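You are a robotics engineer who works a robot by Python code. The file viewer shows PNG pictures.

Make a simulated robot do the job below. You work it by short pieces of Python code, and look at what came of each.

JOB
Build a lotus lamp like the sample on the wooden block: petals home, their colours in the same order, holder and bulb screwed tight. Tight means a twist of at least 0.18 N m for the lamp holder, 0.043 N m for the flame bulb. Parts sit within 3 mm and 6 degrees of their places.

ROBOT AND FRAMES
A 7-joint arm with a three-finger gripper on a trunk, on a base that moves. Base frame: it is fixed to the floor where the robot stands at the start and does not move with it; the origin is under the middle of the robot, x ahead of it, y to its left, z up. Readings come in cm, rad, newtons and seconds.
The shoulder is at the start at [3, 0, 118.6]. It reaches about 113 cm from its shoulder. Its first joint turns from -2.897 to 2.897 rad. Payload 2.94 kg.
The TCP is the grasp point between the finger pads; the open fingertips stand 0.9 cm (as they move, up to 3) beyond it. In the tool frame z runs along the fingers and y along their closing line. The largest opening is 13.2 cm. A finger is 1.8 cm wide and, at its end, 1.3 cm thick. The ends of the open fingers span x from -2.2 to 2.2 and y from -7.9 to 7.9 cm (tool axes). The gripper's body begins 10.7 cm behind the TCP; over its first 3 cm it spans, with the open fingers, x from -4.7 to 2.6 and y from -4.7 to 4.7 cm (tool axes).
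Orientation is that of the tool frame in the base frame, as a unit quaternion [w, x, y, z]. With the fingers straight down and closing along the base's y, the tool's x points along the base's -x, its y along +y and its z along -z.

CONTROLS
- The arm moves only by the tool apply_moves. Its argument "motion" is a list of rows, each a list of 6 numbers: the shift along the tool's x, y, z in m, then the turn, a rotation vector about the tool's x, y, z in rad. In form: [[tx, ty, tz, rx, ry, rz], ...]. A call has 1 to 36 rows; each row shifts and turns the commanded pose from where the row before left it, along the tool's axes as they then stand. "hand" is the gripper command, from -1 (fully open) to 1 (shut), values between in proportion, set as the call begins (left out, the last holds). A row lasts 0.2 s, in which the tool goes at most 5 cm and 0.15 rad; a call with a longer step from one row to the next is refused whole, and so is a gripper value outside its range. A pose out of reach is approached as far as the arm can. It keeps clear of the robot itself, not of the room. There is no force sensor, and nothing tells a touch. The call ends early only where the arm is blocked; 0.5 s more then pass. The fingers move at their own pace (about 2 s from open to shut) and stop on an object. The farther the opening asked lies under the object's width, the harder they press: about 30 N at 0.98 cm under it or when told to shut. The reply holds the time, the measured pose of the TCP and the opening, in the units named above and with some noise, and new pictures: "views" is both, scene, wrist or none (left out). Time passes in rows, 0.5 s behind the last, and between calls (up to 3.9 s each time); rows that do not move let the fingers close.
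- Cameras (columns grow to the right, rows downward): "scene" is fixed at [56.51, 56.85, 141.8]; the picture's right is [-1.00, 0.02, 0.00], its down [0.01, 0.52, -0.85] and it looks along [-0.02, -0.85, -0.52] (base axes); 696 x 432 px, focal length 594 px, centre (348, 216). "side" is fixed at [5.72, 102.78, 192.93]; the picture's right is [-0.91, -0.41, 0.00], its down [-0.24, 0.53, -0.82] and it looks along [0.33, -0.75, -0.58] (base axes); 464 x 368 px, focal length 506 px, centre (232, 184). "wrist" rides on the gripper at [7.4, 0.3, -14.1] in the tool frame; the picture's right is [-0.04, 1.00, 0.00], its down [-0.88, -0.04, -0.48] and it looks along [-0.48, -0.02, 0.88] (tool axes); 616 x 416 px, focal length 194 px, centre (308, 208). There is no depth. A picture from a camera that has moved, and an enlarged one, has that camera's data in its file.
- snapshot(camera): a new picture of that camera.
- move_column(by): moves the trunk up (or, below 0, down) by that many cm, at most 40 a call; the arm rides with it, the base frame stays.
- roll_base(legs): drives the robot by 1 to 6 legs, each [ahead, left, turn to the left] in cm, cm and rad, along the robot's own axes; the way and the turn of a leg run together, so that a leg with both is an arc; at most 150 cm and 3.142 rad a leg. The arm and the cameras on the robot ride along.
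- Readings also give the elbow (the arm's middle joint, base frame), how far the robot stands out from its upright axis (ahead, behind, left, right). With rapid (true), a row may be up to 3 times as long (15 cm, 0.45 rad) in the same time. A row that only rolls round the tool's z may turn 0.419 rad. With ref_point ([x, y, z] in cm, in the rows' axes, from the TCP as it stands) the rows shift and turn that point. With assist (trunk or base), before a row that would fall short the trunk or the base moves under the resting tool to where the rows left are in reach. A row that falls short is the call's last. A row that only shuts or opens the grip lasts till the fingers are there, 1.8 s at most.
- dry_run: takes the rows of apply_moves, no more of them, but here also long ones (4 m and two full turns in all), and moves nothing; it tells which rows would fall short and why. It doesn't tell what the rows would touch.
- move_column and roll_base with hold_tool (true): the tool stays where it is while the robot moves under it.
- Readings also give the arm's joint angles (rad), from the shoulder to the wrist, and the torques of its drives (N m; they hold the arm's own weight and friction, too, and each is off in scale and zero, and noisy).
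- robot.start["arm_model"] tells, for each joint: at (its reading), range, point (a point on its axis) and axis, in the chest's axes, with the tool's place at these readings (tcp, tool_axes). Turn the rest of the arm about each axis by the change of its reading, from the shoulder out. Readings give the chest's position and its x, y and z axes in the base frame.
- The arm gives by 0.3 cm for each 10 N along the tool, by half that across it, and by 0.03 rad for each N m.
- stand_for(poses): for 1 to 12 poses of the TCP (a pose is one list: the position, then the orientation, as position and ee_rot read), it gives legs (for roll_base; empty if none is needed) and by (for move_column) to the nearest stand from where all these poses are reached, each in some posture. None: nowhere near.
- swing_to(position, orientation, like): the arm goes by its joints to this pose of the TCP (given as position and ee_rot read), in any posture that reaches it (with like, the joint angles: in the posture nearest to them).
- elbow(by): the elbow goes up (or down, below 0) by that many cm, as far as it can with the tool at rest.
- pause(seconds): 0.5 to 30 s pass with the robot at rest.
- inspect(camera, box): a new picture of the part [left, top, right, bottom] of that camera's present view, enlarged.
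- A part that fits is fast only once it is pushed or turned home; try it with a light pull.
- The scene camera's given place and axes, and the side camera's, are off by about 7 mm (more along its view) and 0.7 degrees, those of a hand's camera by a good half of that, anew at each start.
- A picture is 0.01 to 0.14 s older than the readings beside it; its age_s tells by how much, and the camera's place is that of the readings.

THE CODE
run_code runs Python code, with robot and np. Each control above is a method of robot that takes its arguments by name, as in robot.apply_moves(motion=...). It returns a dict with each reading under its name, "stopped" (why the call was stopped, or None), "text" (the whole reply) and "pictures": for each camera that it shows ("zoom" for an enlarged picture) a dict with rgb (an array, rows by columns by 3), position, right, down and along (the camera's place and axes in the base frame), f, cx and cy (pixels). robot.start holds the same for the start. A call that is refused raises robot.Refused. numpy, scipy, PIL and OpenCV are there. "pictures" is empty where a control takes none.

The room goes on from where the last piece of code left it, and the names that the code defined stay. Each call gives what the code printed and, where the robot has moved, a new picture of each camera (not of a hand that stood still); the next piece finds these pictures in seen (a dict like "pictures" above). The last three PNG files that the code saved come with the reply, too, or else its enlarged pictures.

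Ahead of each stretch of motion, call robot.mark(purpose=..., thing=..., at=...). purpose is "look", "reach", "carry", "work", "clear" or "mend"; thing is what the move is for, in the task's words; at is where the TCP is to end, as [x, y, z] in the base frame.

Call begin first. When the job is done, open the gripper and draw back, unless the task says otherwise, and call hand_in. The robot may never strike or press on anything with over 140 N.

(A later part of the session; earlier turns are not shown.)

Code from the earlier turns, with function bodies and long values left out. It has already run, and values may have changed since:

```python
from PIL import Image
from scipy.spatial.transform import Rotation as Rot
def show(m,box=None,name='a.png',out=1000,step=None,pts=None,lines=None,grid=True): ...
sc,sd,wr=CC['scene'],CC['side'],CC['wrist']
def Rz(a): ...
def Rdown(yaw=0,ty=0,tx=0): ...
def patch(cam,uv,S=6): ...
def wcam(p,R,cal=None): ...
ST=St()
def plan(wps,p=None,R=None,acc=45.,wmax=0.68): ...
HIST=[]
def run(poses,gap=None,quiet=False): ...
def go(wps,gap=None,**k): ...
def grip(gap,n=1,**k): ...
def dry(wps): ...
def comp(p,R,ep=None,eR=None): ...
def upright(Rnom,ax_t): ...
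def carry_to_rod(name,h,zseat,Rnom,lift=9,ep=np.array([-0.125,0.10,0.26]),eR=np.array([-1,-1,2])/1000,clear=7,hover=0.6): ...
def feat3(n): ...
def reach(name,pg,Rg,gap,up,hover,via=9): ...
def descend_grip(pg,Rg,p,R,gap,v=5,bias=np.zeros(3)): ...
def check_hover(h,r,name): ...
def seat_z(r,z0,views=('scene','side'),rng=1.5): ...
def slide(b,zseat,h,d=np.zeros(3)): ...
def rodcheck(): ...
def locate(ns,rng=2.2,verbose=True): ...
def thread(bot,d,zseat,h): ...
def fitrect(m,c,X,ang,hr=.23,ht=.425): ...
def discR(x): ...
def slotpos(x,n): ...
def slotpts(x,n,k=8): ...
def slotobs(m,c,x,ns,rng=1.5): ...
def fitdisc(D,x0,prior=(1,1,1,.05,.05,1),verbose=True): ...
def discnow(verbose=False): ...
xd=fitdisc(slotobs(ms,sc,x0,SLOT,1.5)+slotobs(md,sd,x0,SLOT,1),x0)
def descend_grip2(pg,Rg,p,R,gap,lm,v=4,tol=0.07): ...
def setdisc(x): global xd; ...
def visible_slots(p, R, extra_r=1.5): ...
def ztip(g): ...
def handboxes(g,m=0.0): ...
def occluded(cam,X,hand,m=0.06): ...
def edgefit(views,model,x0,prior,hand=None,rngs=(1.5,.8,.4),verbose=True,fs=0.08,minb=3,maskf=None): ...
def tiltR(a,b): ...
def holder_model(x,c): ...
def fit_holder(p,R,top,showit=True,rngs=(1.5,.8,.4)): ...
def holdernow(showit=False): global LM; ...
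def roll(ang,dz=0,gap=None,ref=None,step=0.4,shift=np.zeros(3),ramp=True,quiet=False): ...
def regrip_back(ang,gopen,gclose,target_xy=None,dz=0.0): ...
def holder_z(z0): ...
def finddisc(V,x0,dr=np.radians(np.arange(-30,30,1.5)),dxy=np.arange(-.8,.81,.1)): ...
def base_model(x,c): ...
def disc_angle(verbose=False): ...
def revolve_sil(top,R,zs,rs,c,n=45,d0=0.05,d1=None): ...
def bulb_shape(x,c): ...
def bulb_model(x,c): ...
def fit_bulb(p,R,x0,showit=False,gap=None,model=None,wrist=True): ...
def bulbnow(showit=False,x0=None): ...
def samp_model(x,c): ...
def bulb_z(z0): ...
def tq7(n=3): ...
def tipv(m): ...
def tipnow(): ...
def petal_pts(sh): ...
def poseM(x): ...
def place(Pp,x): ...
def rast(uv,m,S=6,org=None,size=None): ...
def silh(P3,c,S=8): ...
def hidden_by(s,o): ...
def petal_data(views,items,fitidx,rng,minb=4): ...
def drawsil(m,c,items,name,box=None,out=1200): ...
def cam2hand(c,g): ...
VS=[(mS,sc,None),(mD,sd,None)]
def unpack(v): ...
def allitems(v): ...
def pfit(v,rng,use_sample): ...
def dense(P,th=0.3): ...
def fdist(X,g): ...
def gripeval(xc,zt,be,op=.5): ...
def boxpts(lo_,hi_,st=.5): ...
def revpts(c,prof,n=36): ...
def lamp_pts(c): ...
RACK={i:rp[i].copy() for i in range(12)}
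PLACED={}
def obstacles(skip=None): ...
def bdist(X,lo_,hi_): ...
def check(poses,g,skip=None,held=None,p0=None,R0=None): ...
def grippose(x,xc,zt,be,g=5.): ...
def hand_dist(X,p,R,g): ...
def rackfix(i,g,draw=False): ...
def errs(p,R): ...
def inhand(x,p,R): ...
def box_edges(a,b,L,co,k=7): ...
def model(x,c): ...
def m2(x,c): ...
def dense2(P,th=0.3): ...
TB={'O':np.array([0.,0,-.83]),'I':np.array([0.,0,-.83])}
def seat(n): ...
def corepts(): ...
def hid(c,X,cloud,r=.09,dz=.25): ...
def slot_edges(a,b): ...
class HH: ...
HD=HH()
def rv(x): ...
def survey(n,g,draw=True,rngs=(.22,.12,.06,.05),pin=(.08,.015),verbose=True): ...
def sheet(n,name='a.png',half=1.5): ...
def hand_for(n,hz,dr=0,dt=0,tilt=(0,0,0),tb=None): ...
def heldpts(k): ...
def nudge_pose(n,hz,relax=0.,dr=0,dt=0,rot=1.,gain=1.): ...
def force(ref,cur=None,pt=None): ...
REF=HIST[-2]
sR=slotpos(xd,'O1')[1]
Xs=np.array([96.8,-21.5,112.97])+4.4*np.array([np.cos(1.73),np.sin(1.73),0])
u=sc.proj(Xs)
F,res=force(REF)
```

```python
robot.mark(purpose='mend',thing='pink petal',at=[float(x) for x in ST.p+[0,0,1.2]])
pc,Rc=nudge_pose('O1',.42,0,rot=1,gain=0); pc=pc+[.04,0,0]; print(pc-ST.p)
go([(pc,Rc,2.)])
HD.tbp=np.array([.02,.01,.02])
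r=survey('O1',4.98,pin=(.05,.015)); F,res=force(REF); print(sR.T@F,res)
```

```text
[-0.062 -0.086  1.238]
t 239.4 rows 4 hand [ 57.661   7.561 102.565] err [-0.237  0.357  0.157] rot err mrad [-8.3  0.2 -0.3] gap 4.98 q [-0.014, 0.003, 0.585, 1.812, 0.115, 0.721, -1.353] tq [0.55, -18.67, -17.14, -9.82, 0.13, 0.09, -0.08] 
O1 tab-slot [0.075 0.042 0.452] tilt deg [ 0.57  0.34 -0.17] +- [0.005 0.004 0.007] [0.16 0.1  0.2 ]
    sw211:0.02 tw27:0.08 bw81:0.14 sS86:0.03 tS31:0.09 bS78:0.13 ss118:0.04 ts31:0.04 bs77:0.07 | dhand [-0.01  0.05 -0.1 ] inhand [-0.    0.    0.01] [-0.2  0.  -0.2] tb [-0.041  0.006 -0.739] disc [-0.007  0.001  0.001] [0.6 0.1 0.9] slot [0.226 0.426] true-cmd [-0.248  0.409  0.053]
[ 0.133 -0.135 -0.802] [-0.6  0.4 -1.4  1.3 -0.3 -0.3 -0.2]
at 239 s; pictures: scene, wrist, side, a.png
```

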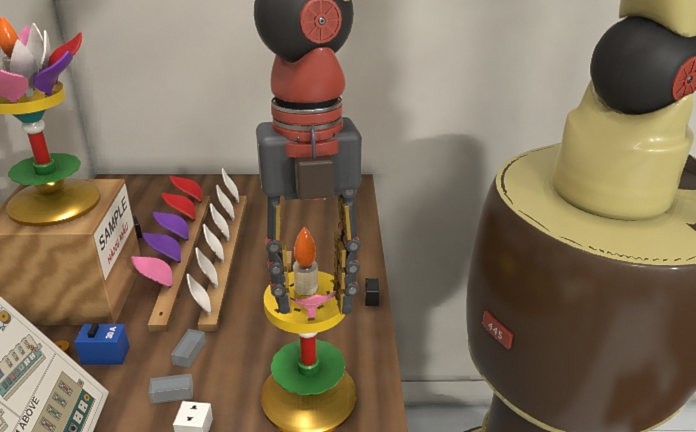

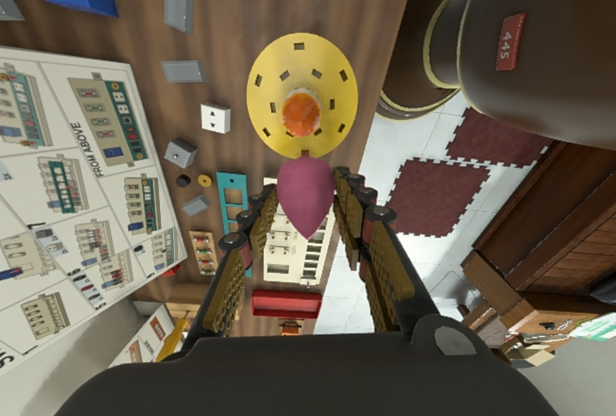

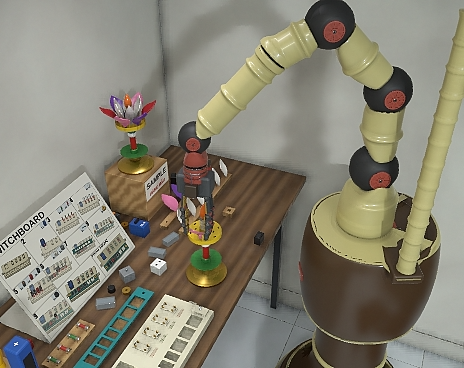

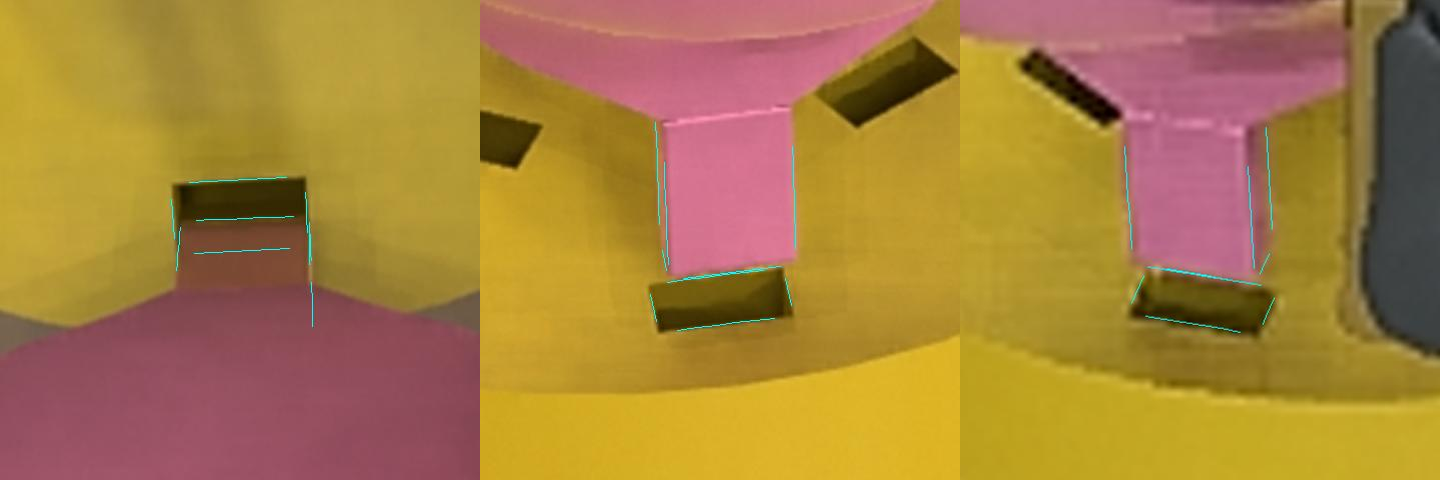

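```python
REF=HIST[-1]
pc,Rc=nudge_pose('O1',-.2,0,rot=1,gain=1,dt=-.02); print(pc-ST.p)
go([(pc+[0,0,.35],Rc,2.,.1),(pc,Rc,1.)])
HD.tbp=np.array([.01,.01,.005])
r=survey('O1',4.98,pin=(.03,.01)); F,res=force(REF); print(sR.T@F,res)
```

```text
[ 0.013 -0.11  -0.639]
t 240.5 rows 3 hand [ 57.689   7.483 102.013] err [-0.221  0.389  0.244] rot err mrad [-6.1 -4.6  4.3] gap 4.98 q [-0.01, -0.002, 0.595, 1.82, 0.124, 0.693, -1.375] tq [-0.19, -17.44, -16.23, -9.23, -0.07, -0.34, -0.06] 
O1 tab-slot [-0.008 -0.044 -0.022] tilt deg [-0.18 -0.09  0.08] +- [0.015 0.004 0.012] [0.15 0.12 0.19]
    sw199:0.02 tw14:0.06 bw78:0.15 sS73:0.03 tS19:0.04 bS76:0.16 ss106:0.05 ts19:0.03 bs81:0.08 | dhand [-0.01 -0.02 -0.03] inhand [-0.01  0.01 -0.  ] [ 0.1 -0.   0.2] tb [-0.034  0.004 -0.724] disc [-0.005 -0.007 -0.004] [0.8 1.1 0.4] slot [0.226 0.426] true-cmd [-0.228  0.371  0.213]
[ 0.198 -1.24  -3.4  ] [-2.1 -0.2 -0.4  0.8 -1.3 -0.4  0.5]
at 241 s; pictures: scene, wrist, side, a.png
```

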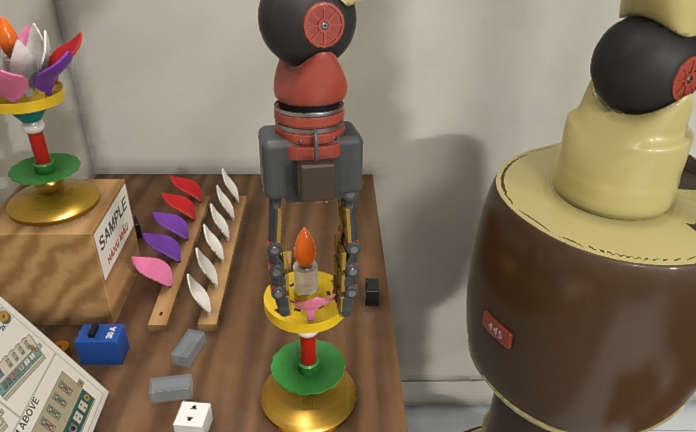

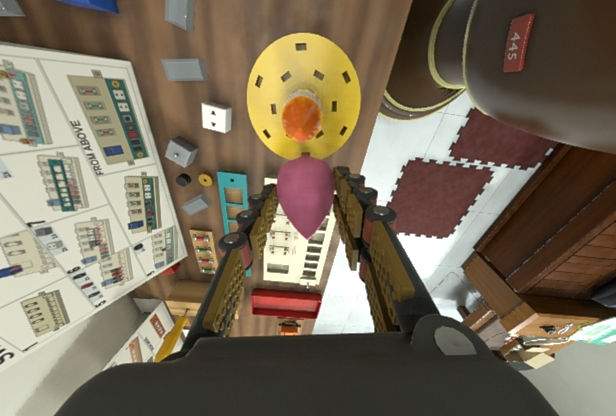

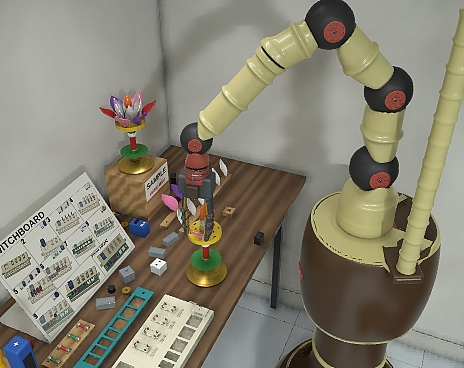

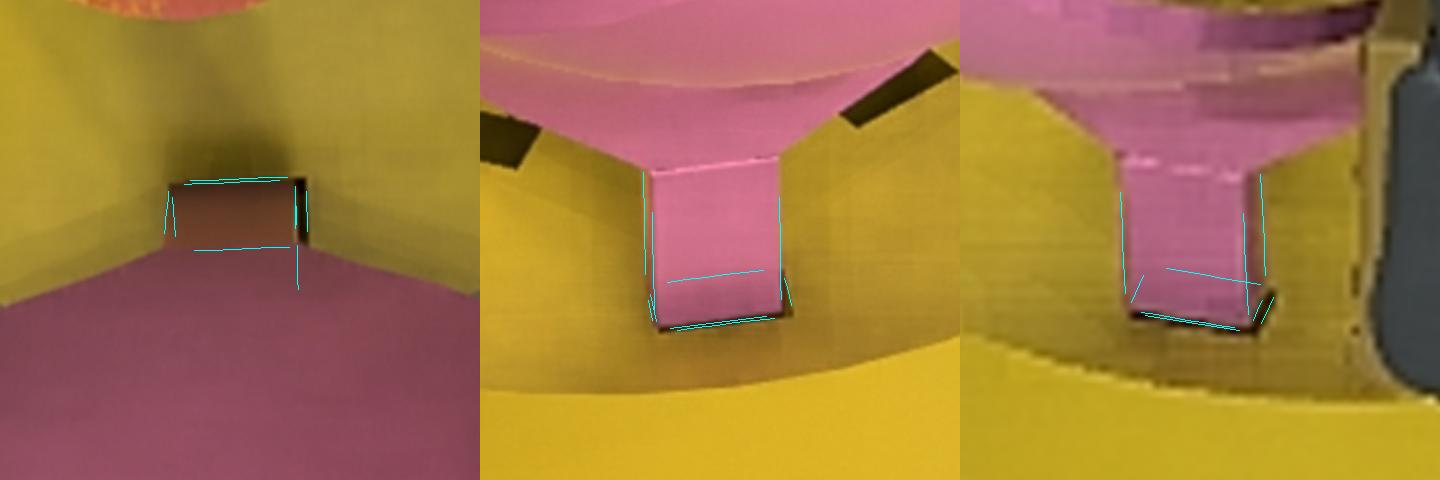

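```python
go([(ST.p+sR@[0,.1,0.0],None,1.)])
r=survey('O1',4.98,pin=(.03,.01)); F,res=force(REF); print(sR.T@F,res)
```

```text
t 241.1 rows 1 hand [ 57.598   7.423 101.896] err [-0.214  0.345  0.127] rot err mrad [-2.4 -3.4  4.8] gap 4.98 q [-0.009, -0.003, 0.599, 1.824, 0.129, 0.686, -1.384] tq [0.89, -19.81, -16.75, -10.0, -0.01, 0.11, -0.06] 
O1 tab-slot [-0.013 -0.021 -0.212] tilt deg [-0.14 -0.26  0.07] +- [0.014 0.004 0.011] [0.16 0.11 0.19]
    sw198:0.02 tw12:0.11 bw80:0.13 sS63:0.03 tS16:0.06 bS74:0.16 ss100:0.05 ts16:0.02 bs86:0.08 | dhand [ 0.06  0.02 -0.1 ] inhand [0.01 0.   0.  ] [-0.   0.1  0.1] tb [-0.035  0.005 -0.724] disc [-0.006 -0.008 -0.005] [-0.4  0.   0.2] slot [0.226 0.426] true-cmd [-0.153  0.366  0.025]
[-0.764  0.069  1.037] [ 0.  -1.8  1.9 -0.1  0.1 -0.4  0.2]
at 241 s; pictures: scene, wrist, side, a.png
```

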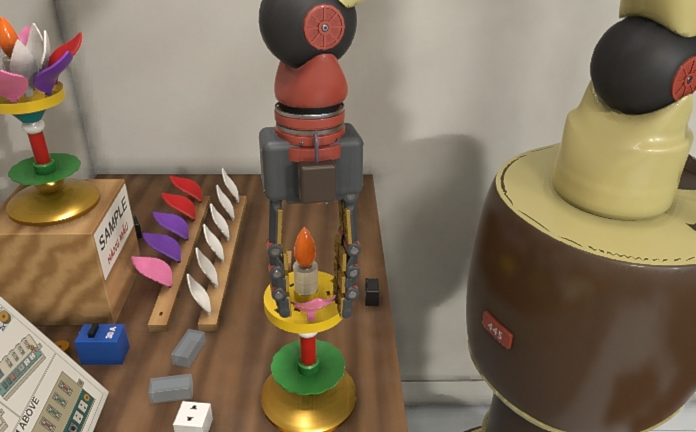

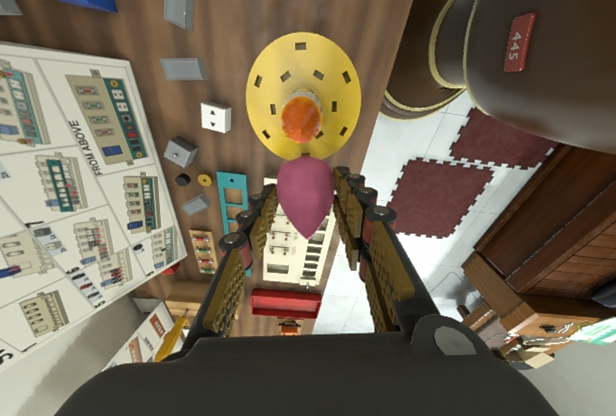

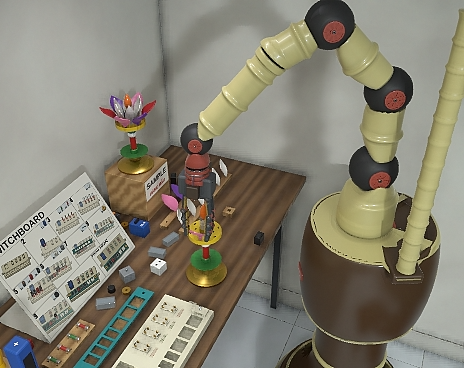

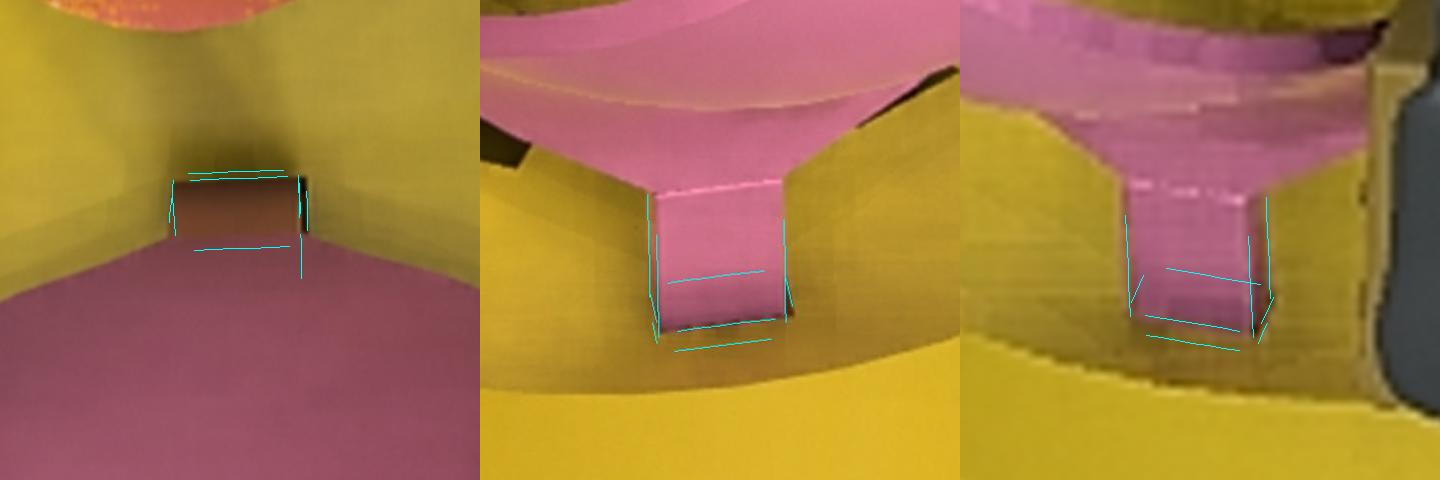

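```python
robot.mark(purpose='work',thing='pink petal',at=[float(x) for x in ST.p+[0,0,-.8]])
go([(ST.p+sR@[0.02,0.02,-.8],None,1.5,.1),(ST.p+sR@[-.09,.05,-1.2],None,1.)])
r=survey('O1',4.98,pin=(.05,.02)); F,res=force(REF); print(sR.T@F,res)
```

```text
t 242.4 rows 5 hand [ 57.514   7.352 101.064] err [-0.263  0.372  0.495] rot err mrad [-2.3 -6.1  6. ] gap 4.98 q [-0.007, 0.005, 0.609, 1.824, 0.134, 0.665, -1.391] tq [2.24, -13.69, -12.03, -6.39, -0.88, 0.34, -0.01] 
O1 tab-slot [-0.038  0.017 -1.013] tilt deg [-0.5  -0.6   0.08] +- [0.015 0.021 0.012] [0.22 0.12 0.21]
    sw198:0.01 bw78:0.14 sS48:0.03 bS76:0.15 ss95:0.03 bs84:0.08 | dhand [ 0.08  0.05 -0.07] inhand [-0.01 -0.01  0.01] [ 0.2 -0.2 -0. ] tb [-0.045 -0.    -0.724] disc [-0.008 -0.006 -0.007] [-1.1  0.8  0.6] slot [0.226 0.426] true-cmd [-0.186  0.42   0.428]
[-4.537 -0.332 -9.888] [-1.   0.3  0.1 -0.5 -0.7  0.2  0.7]
at 242 s; pictures: scene, wrist, side, a.png
```

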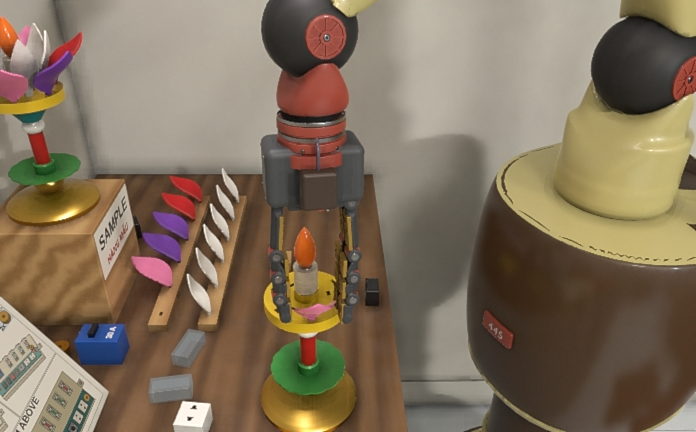

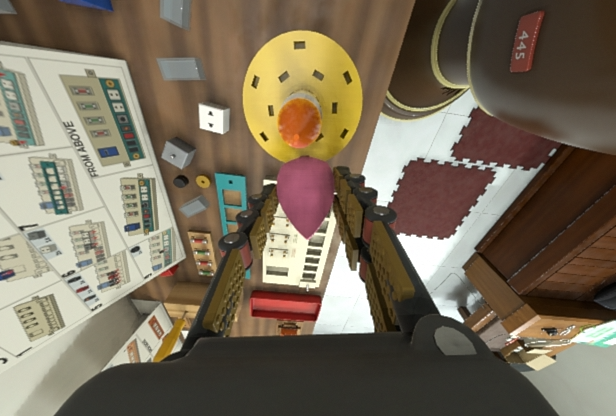

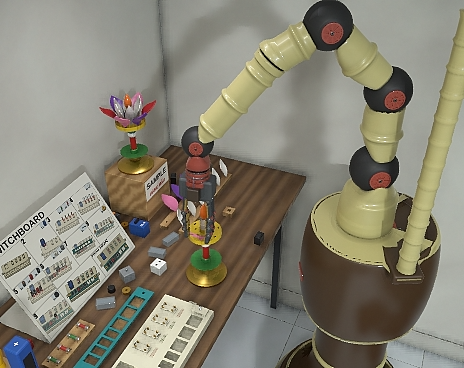

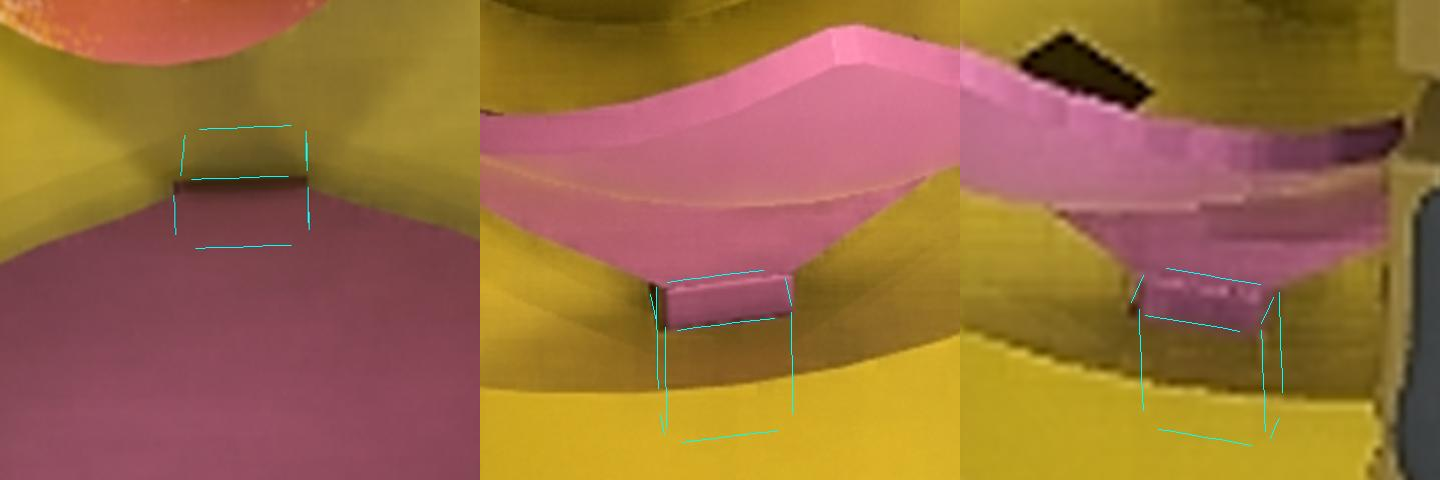

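```python
robot.mark(purpose='clear',thing='pink petal',at=[float(x) for x in ST.p+[0,0,.3]])
go([(ST.p+sR@[.08,0,.28],None,1.5)])
grip(5.5,1)
r=survey('O1',5.5,pin=(.3,.06),rngs=(.35,.22,.12,.06,.05))
```

```text
t 242.9 rows 2 hand [ 57.53    7.328 101.073] err [-0.234  0.269  0.224] rot err mrad [-2.6 -3.9  5.4] gap 4.98 q [-0.005, 0.005, 0.607, 1.824, 0.134, 0.668, -1.391] tq [0.89, -16.92, -15.54, -8.05, -0.34, 0.37, -0.05] 
t 244.0 rows 1 hand [ 57.421   7.207 101.047] err [-0.343  0.147  0.198] rot err mrad [-3.4 -3.3  6.6] gap 5.45 q [-0.007, 0.003, 0.609, 1.827, 0.131, 0.665, -1.388] tq [0.85, -19.49, -16.52, -9.46, 0.17, -0.03, -0.17] 
O1 tab-slot [ 0.045  0.018 -1.025] tilt deg [-0.44  0.71  0.24] +- [0.017 0.023 0.013] [0.25 0.16 0.21]
    sw201:0.01 bw86:0.14 sS63:0.02 bS67:0.27 ss83:0.03 bs90:0.15 | dhand [ 0.1   0.04 -0.17] inhand [-0.25 -0.12 -0.08] [ 0.1  1.2 -0.2] tb [-0.045  0.    -0.724] disc [-0.006 -0.012 -0.009] [-0.5  1.5  0.7] slot [0.226 0.426] true-cmd [-0.247  0.187  0.03 ]
at 244 s; pictures: scene, wrist, side, a.png
```

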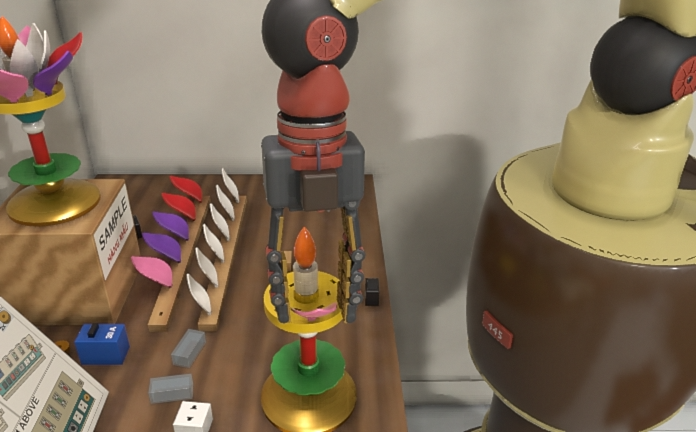

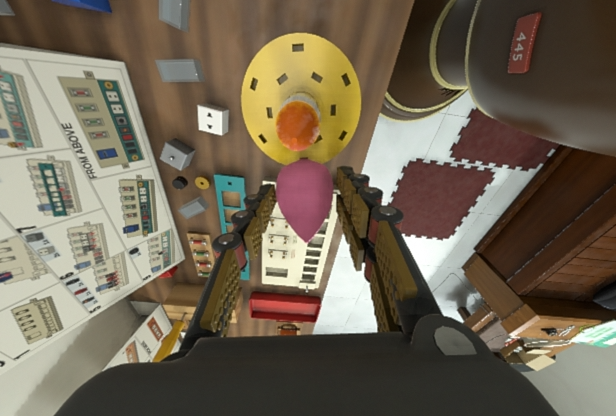

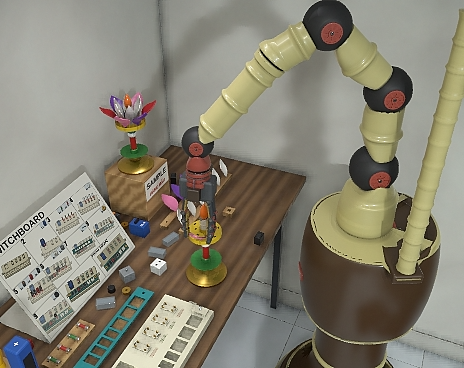

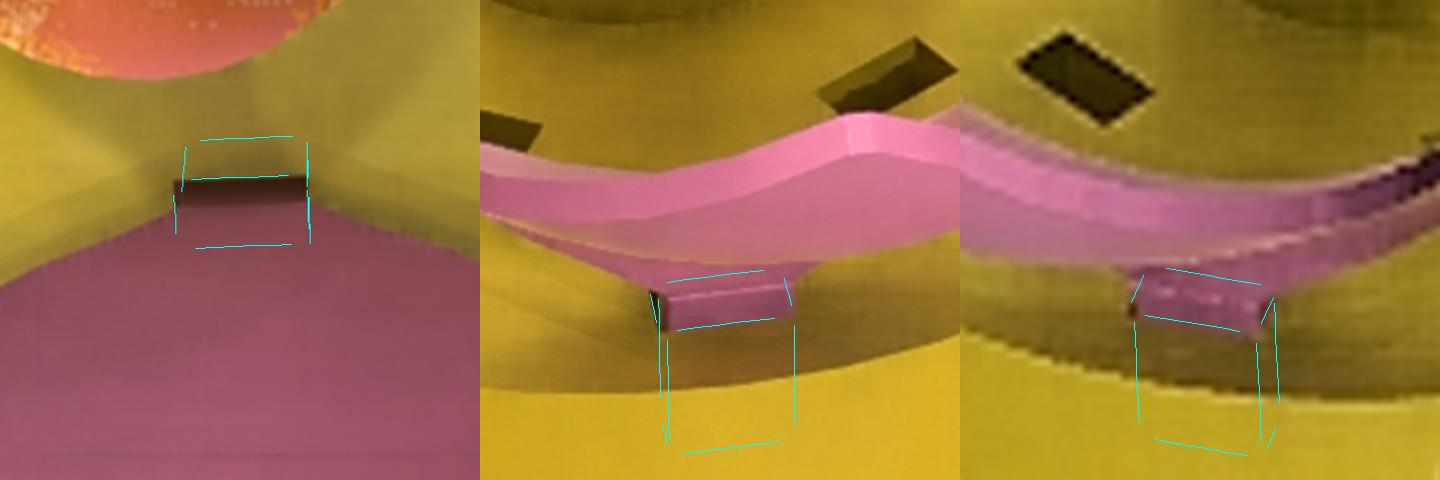

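```python
L=HD.last; cw=wcam(L['p'],L['R']); ims=[]
for n in ('O4','I3','I4','O3','I2','O5'):
    sp_,sR_=slotpos(L['x'],n); u=cw.proj(sp_); m=patch('wrist',u)
    rc=np.array([[1,1],[1,-1],[-1,-1],[-1,1],[1,1]])*HD.slot
    ls=[cw.proj(np.c_[rc,np.full(5,-d)]@sR_.T+sp_) for d in (1.0,)]
    m2_=dict(m); m2_['rgb']=(255*(m['rgb']/255.)**.6).astype(np.uint8)
    show(m2_,[u[0]-8,u[1]-8,u[0]+8,u[1]+8],'tmp.jpg',480,lines=ls,grid=False); ims.append(np.array(Image.open('tmp.jpg').resize((480,480))))
Image.fromarray(np.vstack([np.hstack(ims[:3]),np.hstack(ims[3:])])).save('a.png')
```

```text
at 244 s; pictures: a.png
```

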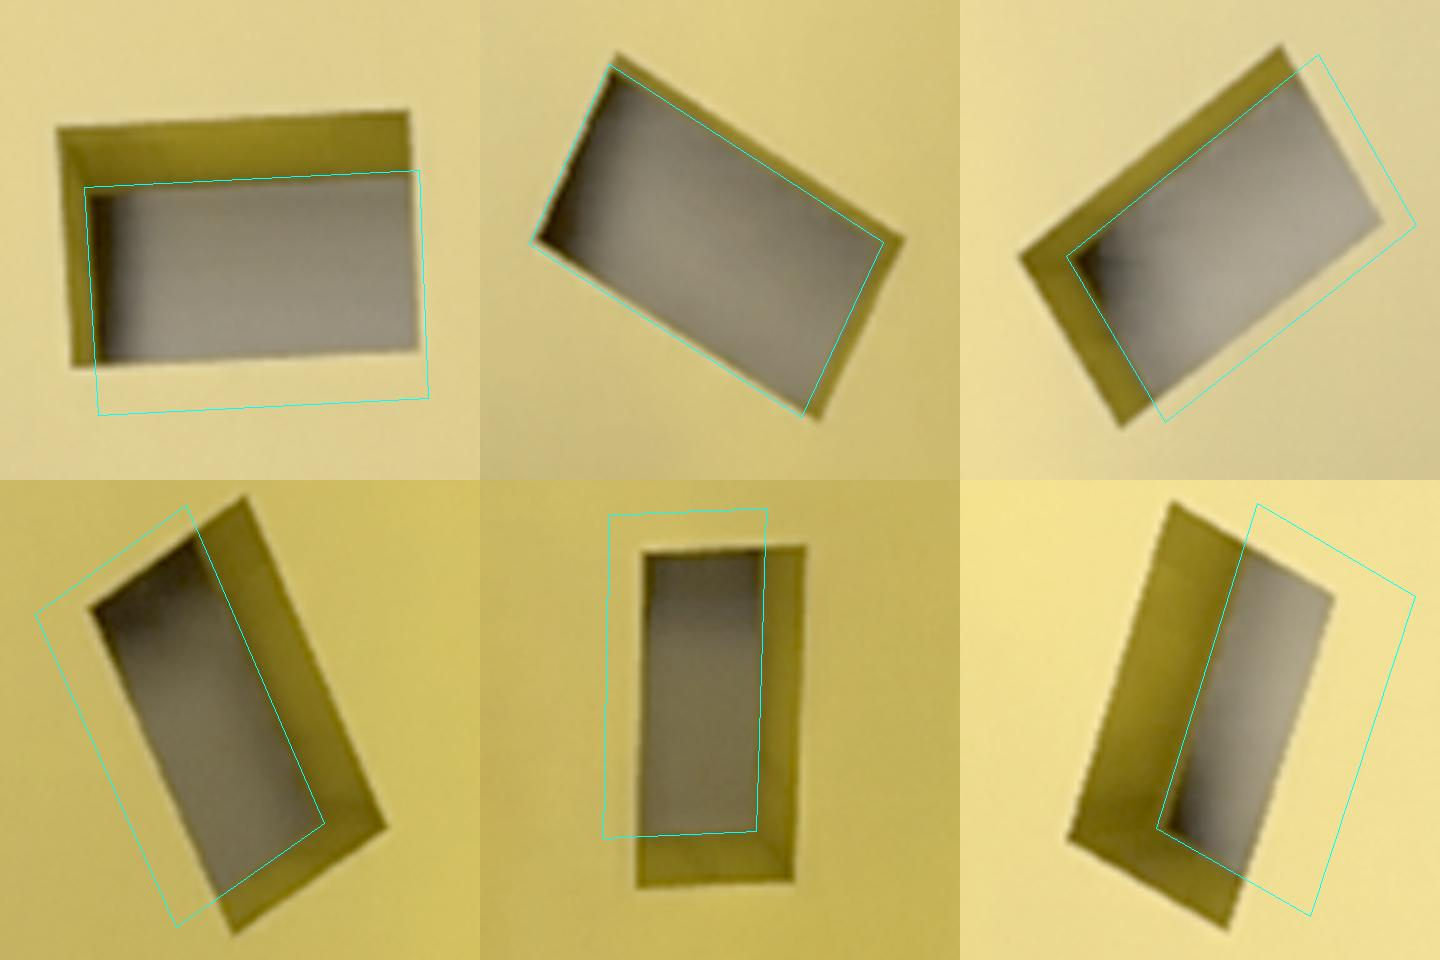

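```python
TB['O']=np.array([-.038,0,-.72]); TB['I']=np.array([0,0,-.8]); SAG={'O':.048,'I':.048}
def seat(n):
    p,R=slotpos(xd,n); A=R@rv([0,SAG[n[0]],0]); return p+R@[-.022,0,-.99]-A@TB[n[0]],A
PLACED['O1']='pink'; setdisc(HD.last['x'])
HD.tbp=np.array([.015,.01,.01])
def hand_in_petal(xc,zt,be,g=5.):
    Rg=Rdown(0,np.radians(be)); pg=np.array([xc,0,zt])-Rg[:,2]*ztip(g); return -Rg.T@pg,Rg.T
sv=(HD.h.copy(),HD.R.copy())
for gc in [(2.25,2.85,-5),(2.4,2.9,-5),(2.35,2.9,-3),(2.35,2.9,0),(2.3,2.95,0)]:
    HD.h,HD.R=hand_in_petal(*gc); print(gc,gripeval(*gc)[0].round(2).tolist())
    P=[hand_for('O2',z) for z in (3,1,0,-1)]
    check(P[1:],5.45,None,None,*P[0])
HD.h,HD.R=sv
```

```text
(2.25, 2.85, -5) [[2.5, 0.76, 0.65], [2.5, 0.95, 0.88], [2.32, -0.49, 1.32]]
clear (fingers, body, held) {'lamp': [2.42, 3.79], 'O1': [0.2, 6.51]}
(2.4, 2.9, -5) [[2.5, 0.81, 0.69], [2.5, 1.11, 0.85], [2.27, -0.46, 1.34]]
clear (fingers, body, held) {'lamp': [2.49, 3.95], 'O1': [0.34, 6.54]}
(2.35, 2.9, -3) [[2.5, 0.83, 0.62], [2.5, 1.08, 0.8], [2.27, -0.47, 1.35]]
clear (fingers, body, held) {'lamp': [2.56, 4.22], 'O1': [0.34, 6.59]}
(2.35, 2.9, 0) [[2.5, 0.81, 0.62], [2.5, 1.13, 0.75], [2.25, -0.46, 1.4]]
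clear (fingers, body, held) {'lamp': [2.67, 4.68], 'O1': [0.4, 6.67]}
(2.3, 2.95, 0) [[2.5, 0.82, 0.52], [2.5, 1.08, 0.7], [2.25, -0.51, 1.35]]
clear (fingers, body, held) {'lamp': [2.72, 4.67], 'O1': [0.36, 6.71]}
at 244 s; pictures: none, as the robot has not moved
```

```python
GC=(2.3,2.9,-3)
def Rmid(A,B,s): return A@rv(Rot.from_matrix(A.T@B).as_rotvec()*s)
def yawof(R): return np.arctan2(-R[0,1],R[1,1])
i=9; pg,Rg=grippose(RACK[i],*GC); ph=pg+[0,0,3.2]; pc,Rc=comp(ph,Rg,np.array([-.1,.3,.2]),np.zeros(3))
wps=[(ST.p+[0,.3,5.2],None,12,1.5),((69,6,106),Rmid(ST.R,Rc,.25),22,5),((79.5,-29,98),Rc,25,5),(pc+[0,0,3],Rc,15,2),(pc,Rc,8)]
check(plan(wps),5.5,i); dry(wps)
```

```text
clear (fingers, body, held) {'lamp': [2.32, 3.87], 'sample': [6.75, 3.95], 'block': [1.73, 1.8], 'rack': [1.53, 8.9], 'own': [1.29, 8.7], 'O1': [0.21, 6.82]}
22 every row is in reach
at 244 s; pictures: scene, wrist, side
```

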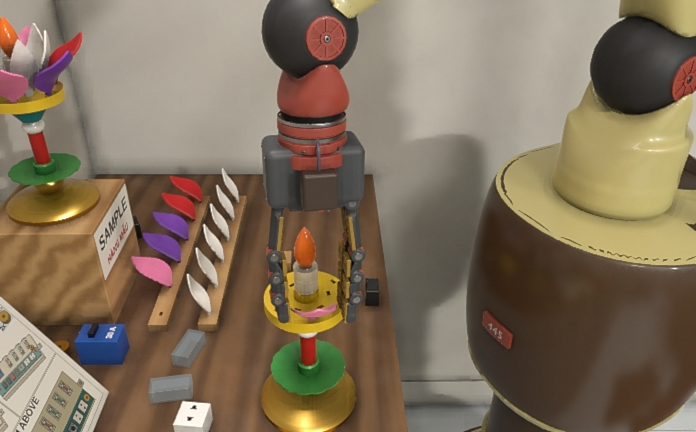

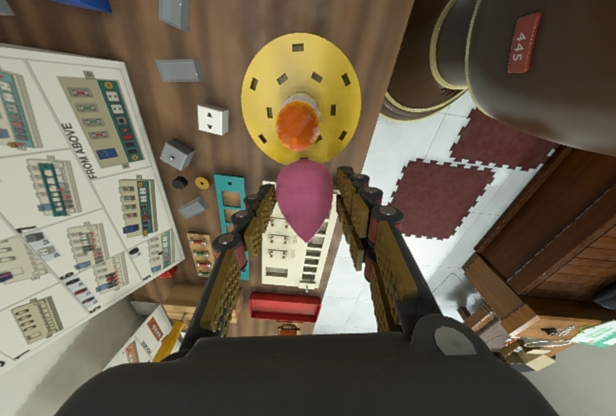

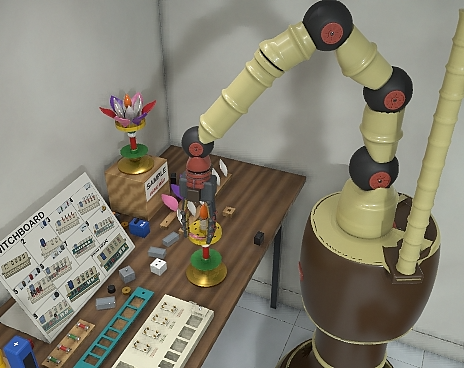

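```python
robot.mark(purpose='reach',thing='purple petal',at=[float(x) for x in pg])
go(wps)
def pick_down(i,G,g,gw=5.):
    x,p,R=rackfix(i,g); pg,Rg=grippose(x,*G,gw); ep,eR=errs(p,R); pc,Rc=comp(pg,Rg,ep,eR)
    d=ST.p-pc; up=d[2]; print('correction',(-d).round(2))
    go([(pc+[0,0,up*.6],Rc,8,.8),(pc,Rc,6)])
    return pick_look(i,G,g,gw)
def pick_look(i,G,g,gw=5.):
    x,p,R=rackfix(i,g,True); pp,Rp=poseM(x)
    print('fingertip in petal frame',Rp.T@(p+R[:,2]*ztip(gw)-pp),np.degrees(Rot.from_matrix(Rdown(0,np.radians(G[2])).T@Rp.T@R).as_rotvec()))
    HD.h,HD.R=inhand(x,p,R); return x
x=pick_down(i,GC,5.45)
```

```text
t 249.5 rows 22 hand [ 84.488 -34.719  87.786] err [ 0.168  0.414 -0.005] rot err mrad [-1.8 -2.2  2.5] gap 5.45 q [0.717, 0.738, 0.443, 1.124, -0.016, 0.838, -0.255] tq [0.08, -36.34, -21.36, -10.79, -0.07, 0.02, -0.04] 
petal 9 shift [ 0.084  0.133  0.05   0.004  0.001 -0.006] 101 0.2
correction [-0.18 -0.02 -2.95]
t 250.7 rows 4 hand [ 84.009 -34.836  85.076] err [-0.132  0.316  0.232] rot err mrad [-2.1 -0.3  1.2] gap 5.45 q [0.721, 0.773, 0.456, 1.114, -0.009, 0.808, -0.253] tq [0.25, -36.85, -20.97, -10.76, -0.02, 0.14, -0.02] 
petal 9 shift [-0.031  0.022  0.152  0.003  0.001 -0.006] 101 0.17
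fingertip in petal frame [2.101 0.007 3.022] [-0.014  0.125  0.074]
at 251 s; pictures: scene, wrist, side, b.png
```

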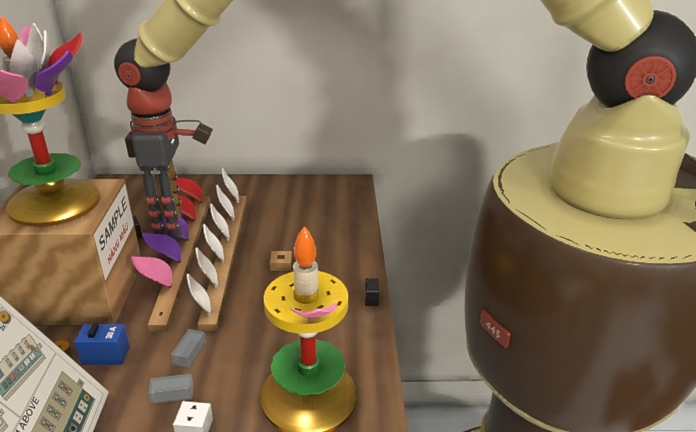

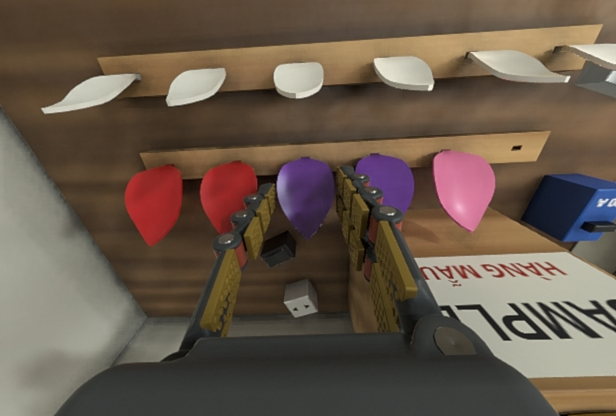

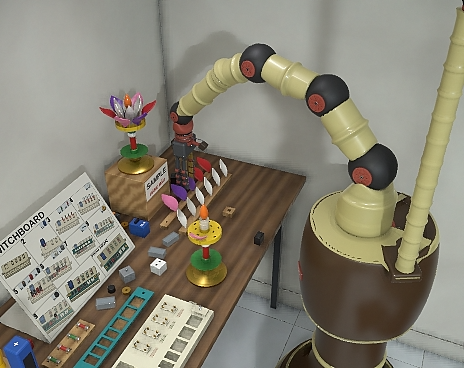

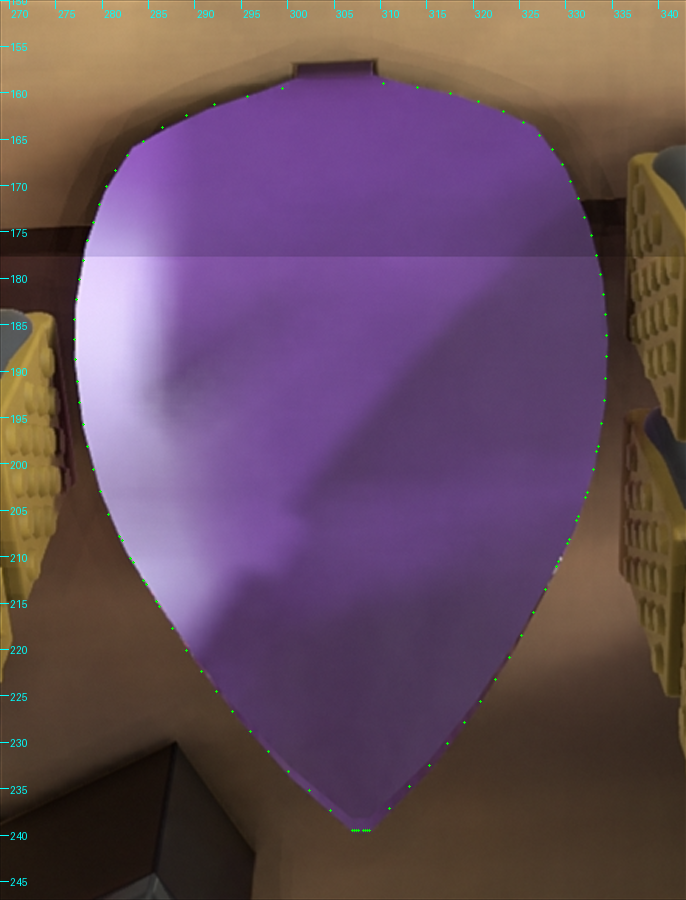

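```python
go([(ST.p+[.14,0,-.11],None,2)])
grip(4.35,1)
x=pick_look(i,GC,4.9)
def carry_plan(n,i,vias,hz=.7,EP=np.array([-.15,.28,.12]),lift=(.08,0,2.6)):
    pt,Rt=hand_for(n,hz); pc,Rc=comp(pt,Rt,EP,np.zeros(3)); y0,y1=yawof(ST.R),yawof(Rc)
    if y1<-2.6: y1+=2*np.pi
    Rl=Rot.from_matrix((Rz(-y0)@ST.R).T@(Rz(-y1)@Rc)).as_rotvec()
    Rs=lambda s:Rz(y0+(y1-y0)*s)@Rz(-y0)@ST.R@rv(Rl*s)
    w=[(ST.p+lift,None,6,.9)]+[(np.array(p,float)+(pc if rel else 0),Rs(s),sp,b) for p,rel,s,sp,b in vias]+[(pc+[0,0,1.3],Rc,10,.8),(pc,Rc,6)]
    print('end',pc.round(2),'yaw',round(y0,2),round(y1,2)); return w
wps=carry_plan('O2',i,[((80,-32,95),0,.05,14,3),((66,-17,103),0,.4,22,6),((51.5,-6,107),0,.8,20,4),((-1,0,4.2),1,1,14,2)])
check(plan(wps),5.,i,heldpts('O')); dry(wps)
```

```text
t 251.2 rows 1 hand [ 84.215 -34.892  84.859] err [-0.066  0.26   0.125] rot err mrad [-1.9 -0.6  2.5] gap 5.45 q [0.721, 0.778, 0.454, 1.108, -0.009, 0.81, -0.253] tq [-0.07, -36.22, -21.21, -10.67, -0.04, 0.14, -0.02] 
t 252.0 rows 1 hand [ 84.227 -34.749  84.878] err [-0.054  0.403  0.144] rot err mrad [ 0.3 -0.7  4.2] gap 4.95 q [0.721, 0.782, 0.452, 1.107, -0.009, 0.812, -0.251] tq [0.48, -37.05, -21.1, -10.21, 0.09, 0.09, -0.1] 
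petal 9 shift [-0.009  0.117  0.06   0.004  0.001 -0.006] 82 0.28
fingertip in petal frame [2.305 0.008 2.929] [-0.137  0.105 -0.08 ]
end [ 52.86   3.25 102.67] yaw -0.01 2.78
clear (fingers, body, held) {'lamp': [3.17, 4.98, 0.59], 'block': [1.87, 1.59, 4.72], 'rack': [0.24, 6.71, 0.13], 'O1': [0.98, 8.2, 1.41]}
29 every row is in reach
at 252 s; pictures: scene, wrist, side, b.png
```

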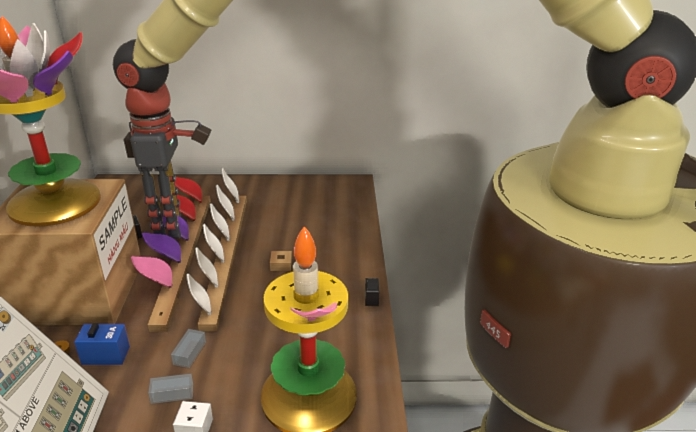

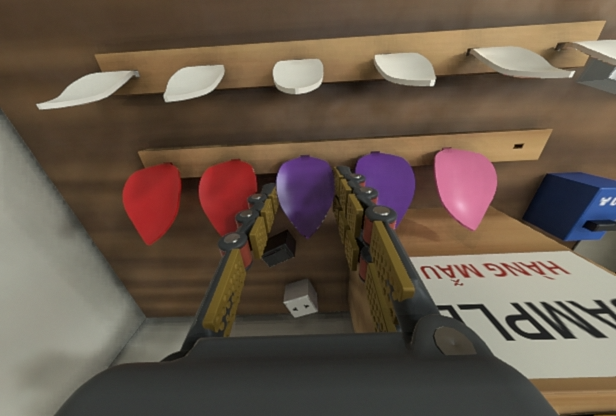

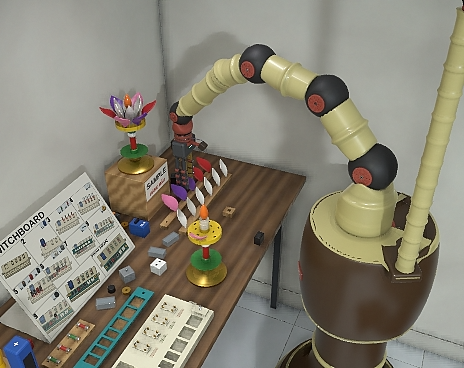

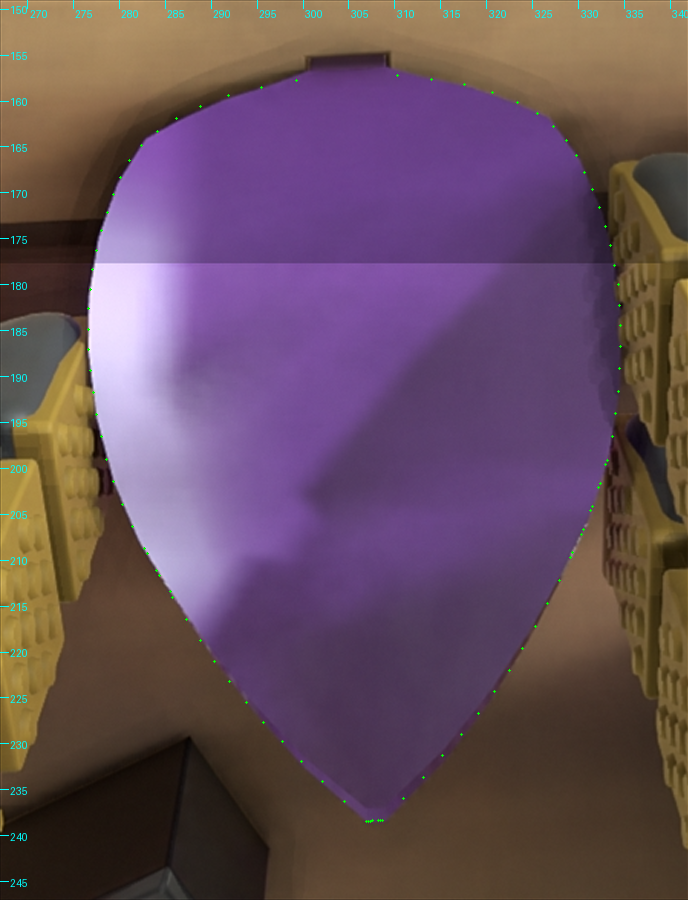

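```python
def check2(wps,g,skip,held,k0=4,k1=3):
    P=plan(wps); check(P[k0+1:len(P)-k1],g,skip,held,*P[k0]); return P
P=check2(wps,5.,i,heldpts('O'))
robot.mark(purpose='carry',thing='purple petal',at=[float(x) for x in hand_for('O2',-1)[0]])
run(P); del RACK[i]
n='O2'; HD.tbp=np.array([.02,.01,.02]); r=survey(n,4.95)
```

```text
clear (fingers, body, held) {'lamp': [3.17, 8.15, 2.83], 'rack': [3.92, 9.0, 1.93]}
t 258.9 rows 29 hand [ 52.476   3.399 102.754] err [-0.385  0.149  0.082] rot err mrad [-3.5 -3.3  0.5] gap 4.95 q [-0.007, -0.105, 0.604, 1.934, 0.045, 0.742, -2.36] tq [0.03, -16.76, -15.25, -9.45, -0.05, 0.12, 0.03] 
O2 tab-slot [0.124 0.273 0.479] tilt deg [ 0.31 -0.1   0.69] +- [0.004 0.004 0.008] [0.17 0.15 0.2 ]
    sw206:0.02 tw26:0.04 bw78:0.15 sS151:0.02 tS21:0.05 bS71:0.17 ss84:0.05 ts7:0.03 bs77:0.09 | dhand [ 0.09 -0.08 -0.11] inhand [-0.02 -0.    0.02] [-0.2 -0.3 -0.7] tb [ 0.033  0.003 -0.776] disc [0.004 0.009 0.011] [-0.1 -1.   0.2] slot [0.226 0.424] true-cmd [-0.29   0.067 -0.029]
at 259 s; pictures: scene, wrist, side, a.png
```

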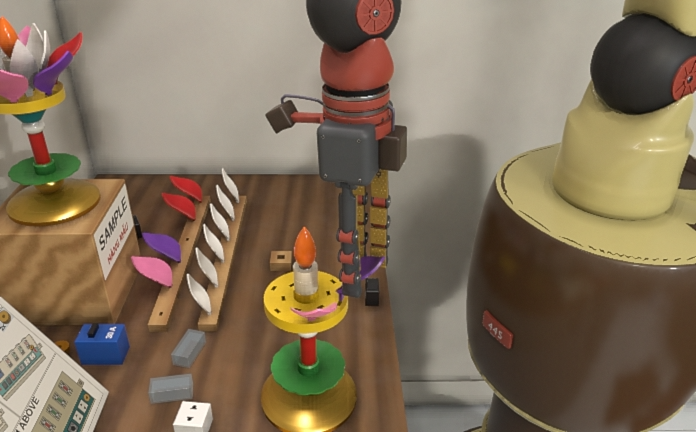

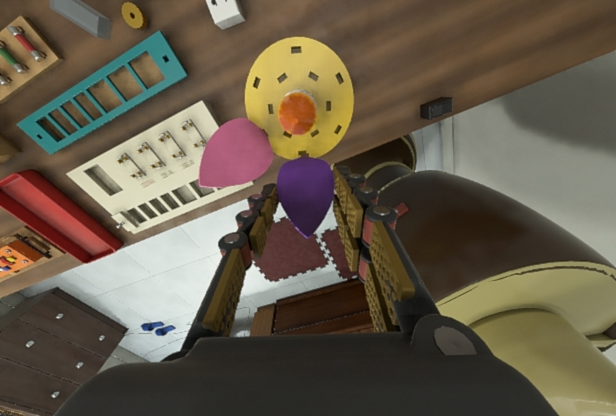

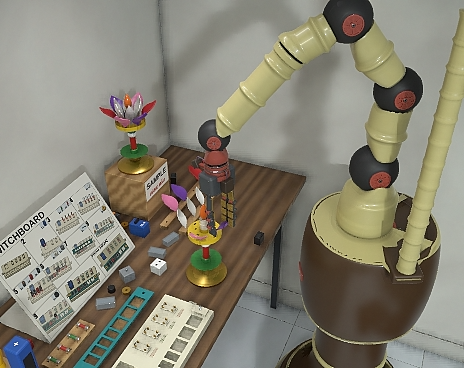

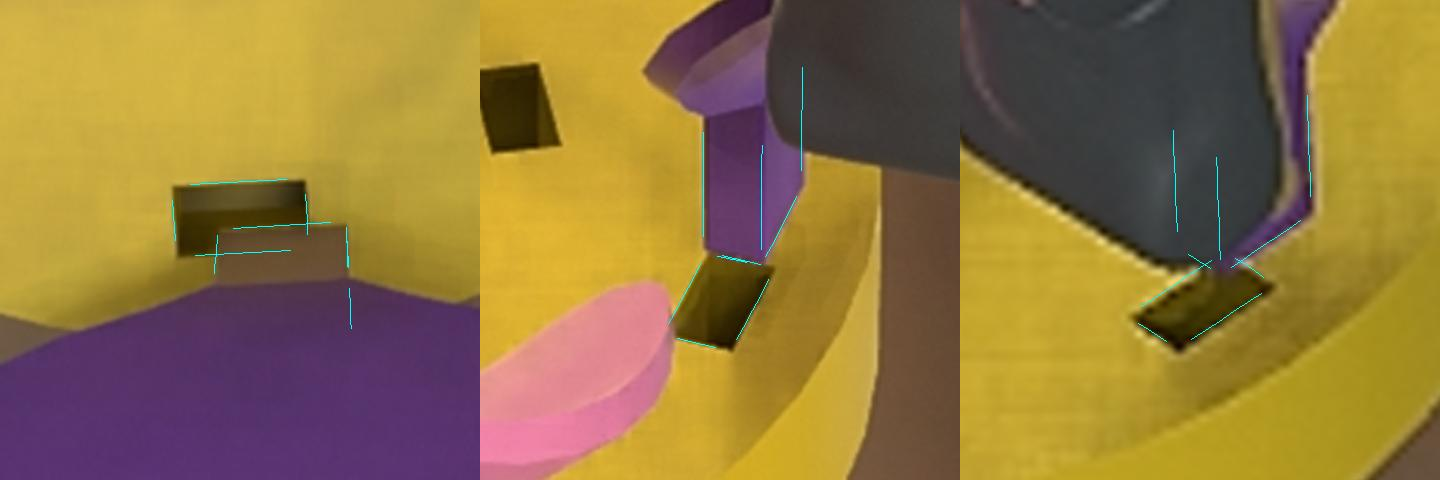

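```python
TA=.2; NOM=np.array([-.2,.22,.04]); TB0=TB['O'].copy(); TB['O']=HD.last['tb']*[1,0,1]
def tf(n): F,res=force(REF); F=slotpos(xd,n)[1].T@F; print('force r,t,z',F.round(1)); return F
pc,Rc=nudge_pose(n,.14,.3); print(pc-ST.p)
go([(pc,Rc,2)]); HD.tbp=np.array([.015,.01,.015])
r=survey(n,4.95,pin=(.03,.008)); REF=HIST[-1]
```

```text
[ 0.171  0.162 -0.364]
t 259.7 rows 2 hand [ 52.777   3.722 102.268] err [-0.256  0.31  -0.04 ] rot err mrad [-2.9 -1.3  0.1] gap 4.95 q [-0.007, -0.093, 0.609, 1.925, 0.054, 0.733, -2.36] tq [0.49, -16.6, -16.44, -9.63, -0.03, 0.12, 0.01] 
O2 tab-slot [-0.046  0.01   0.044] tilt deg [ 0.03 -0.32  0.01] +- [0.004 0.008 0.009] [0.2  0.14 0.19]
    sw191:0.02 tw17:0.09 bw79:0.14 sS130:0.03 tS13:0.04 bS69:0.18 ss71:0.05 ts14:0.14 bs83:0.09 | dhand [ 0.05 -0.08 -0.04] inhand [-0.    0.01 -0.02] [-0.  -0.2  0.2] tb [-0.021  0.145 -0.819] disc [0.005 0.002 0.007] [ 0.  -0.3 -0.5] slot [0.226 0.425] true-cmd [-0.203  0.231 -0.077]
at 260 s; pictures: scene, wrist, side, a.png
```

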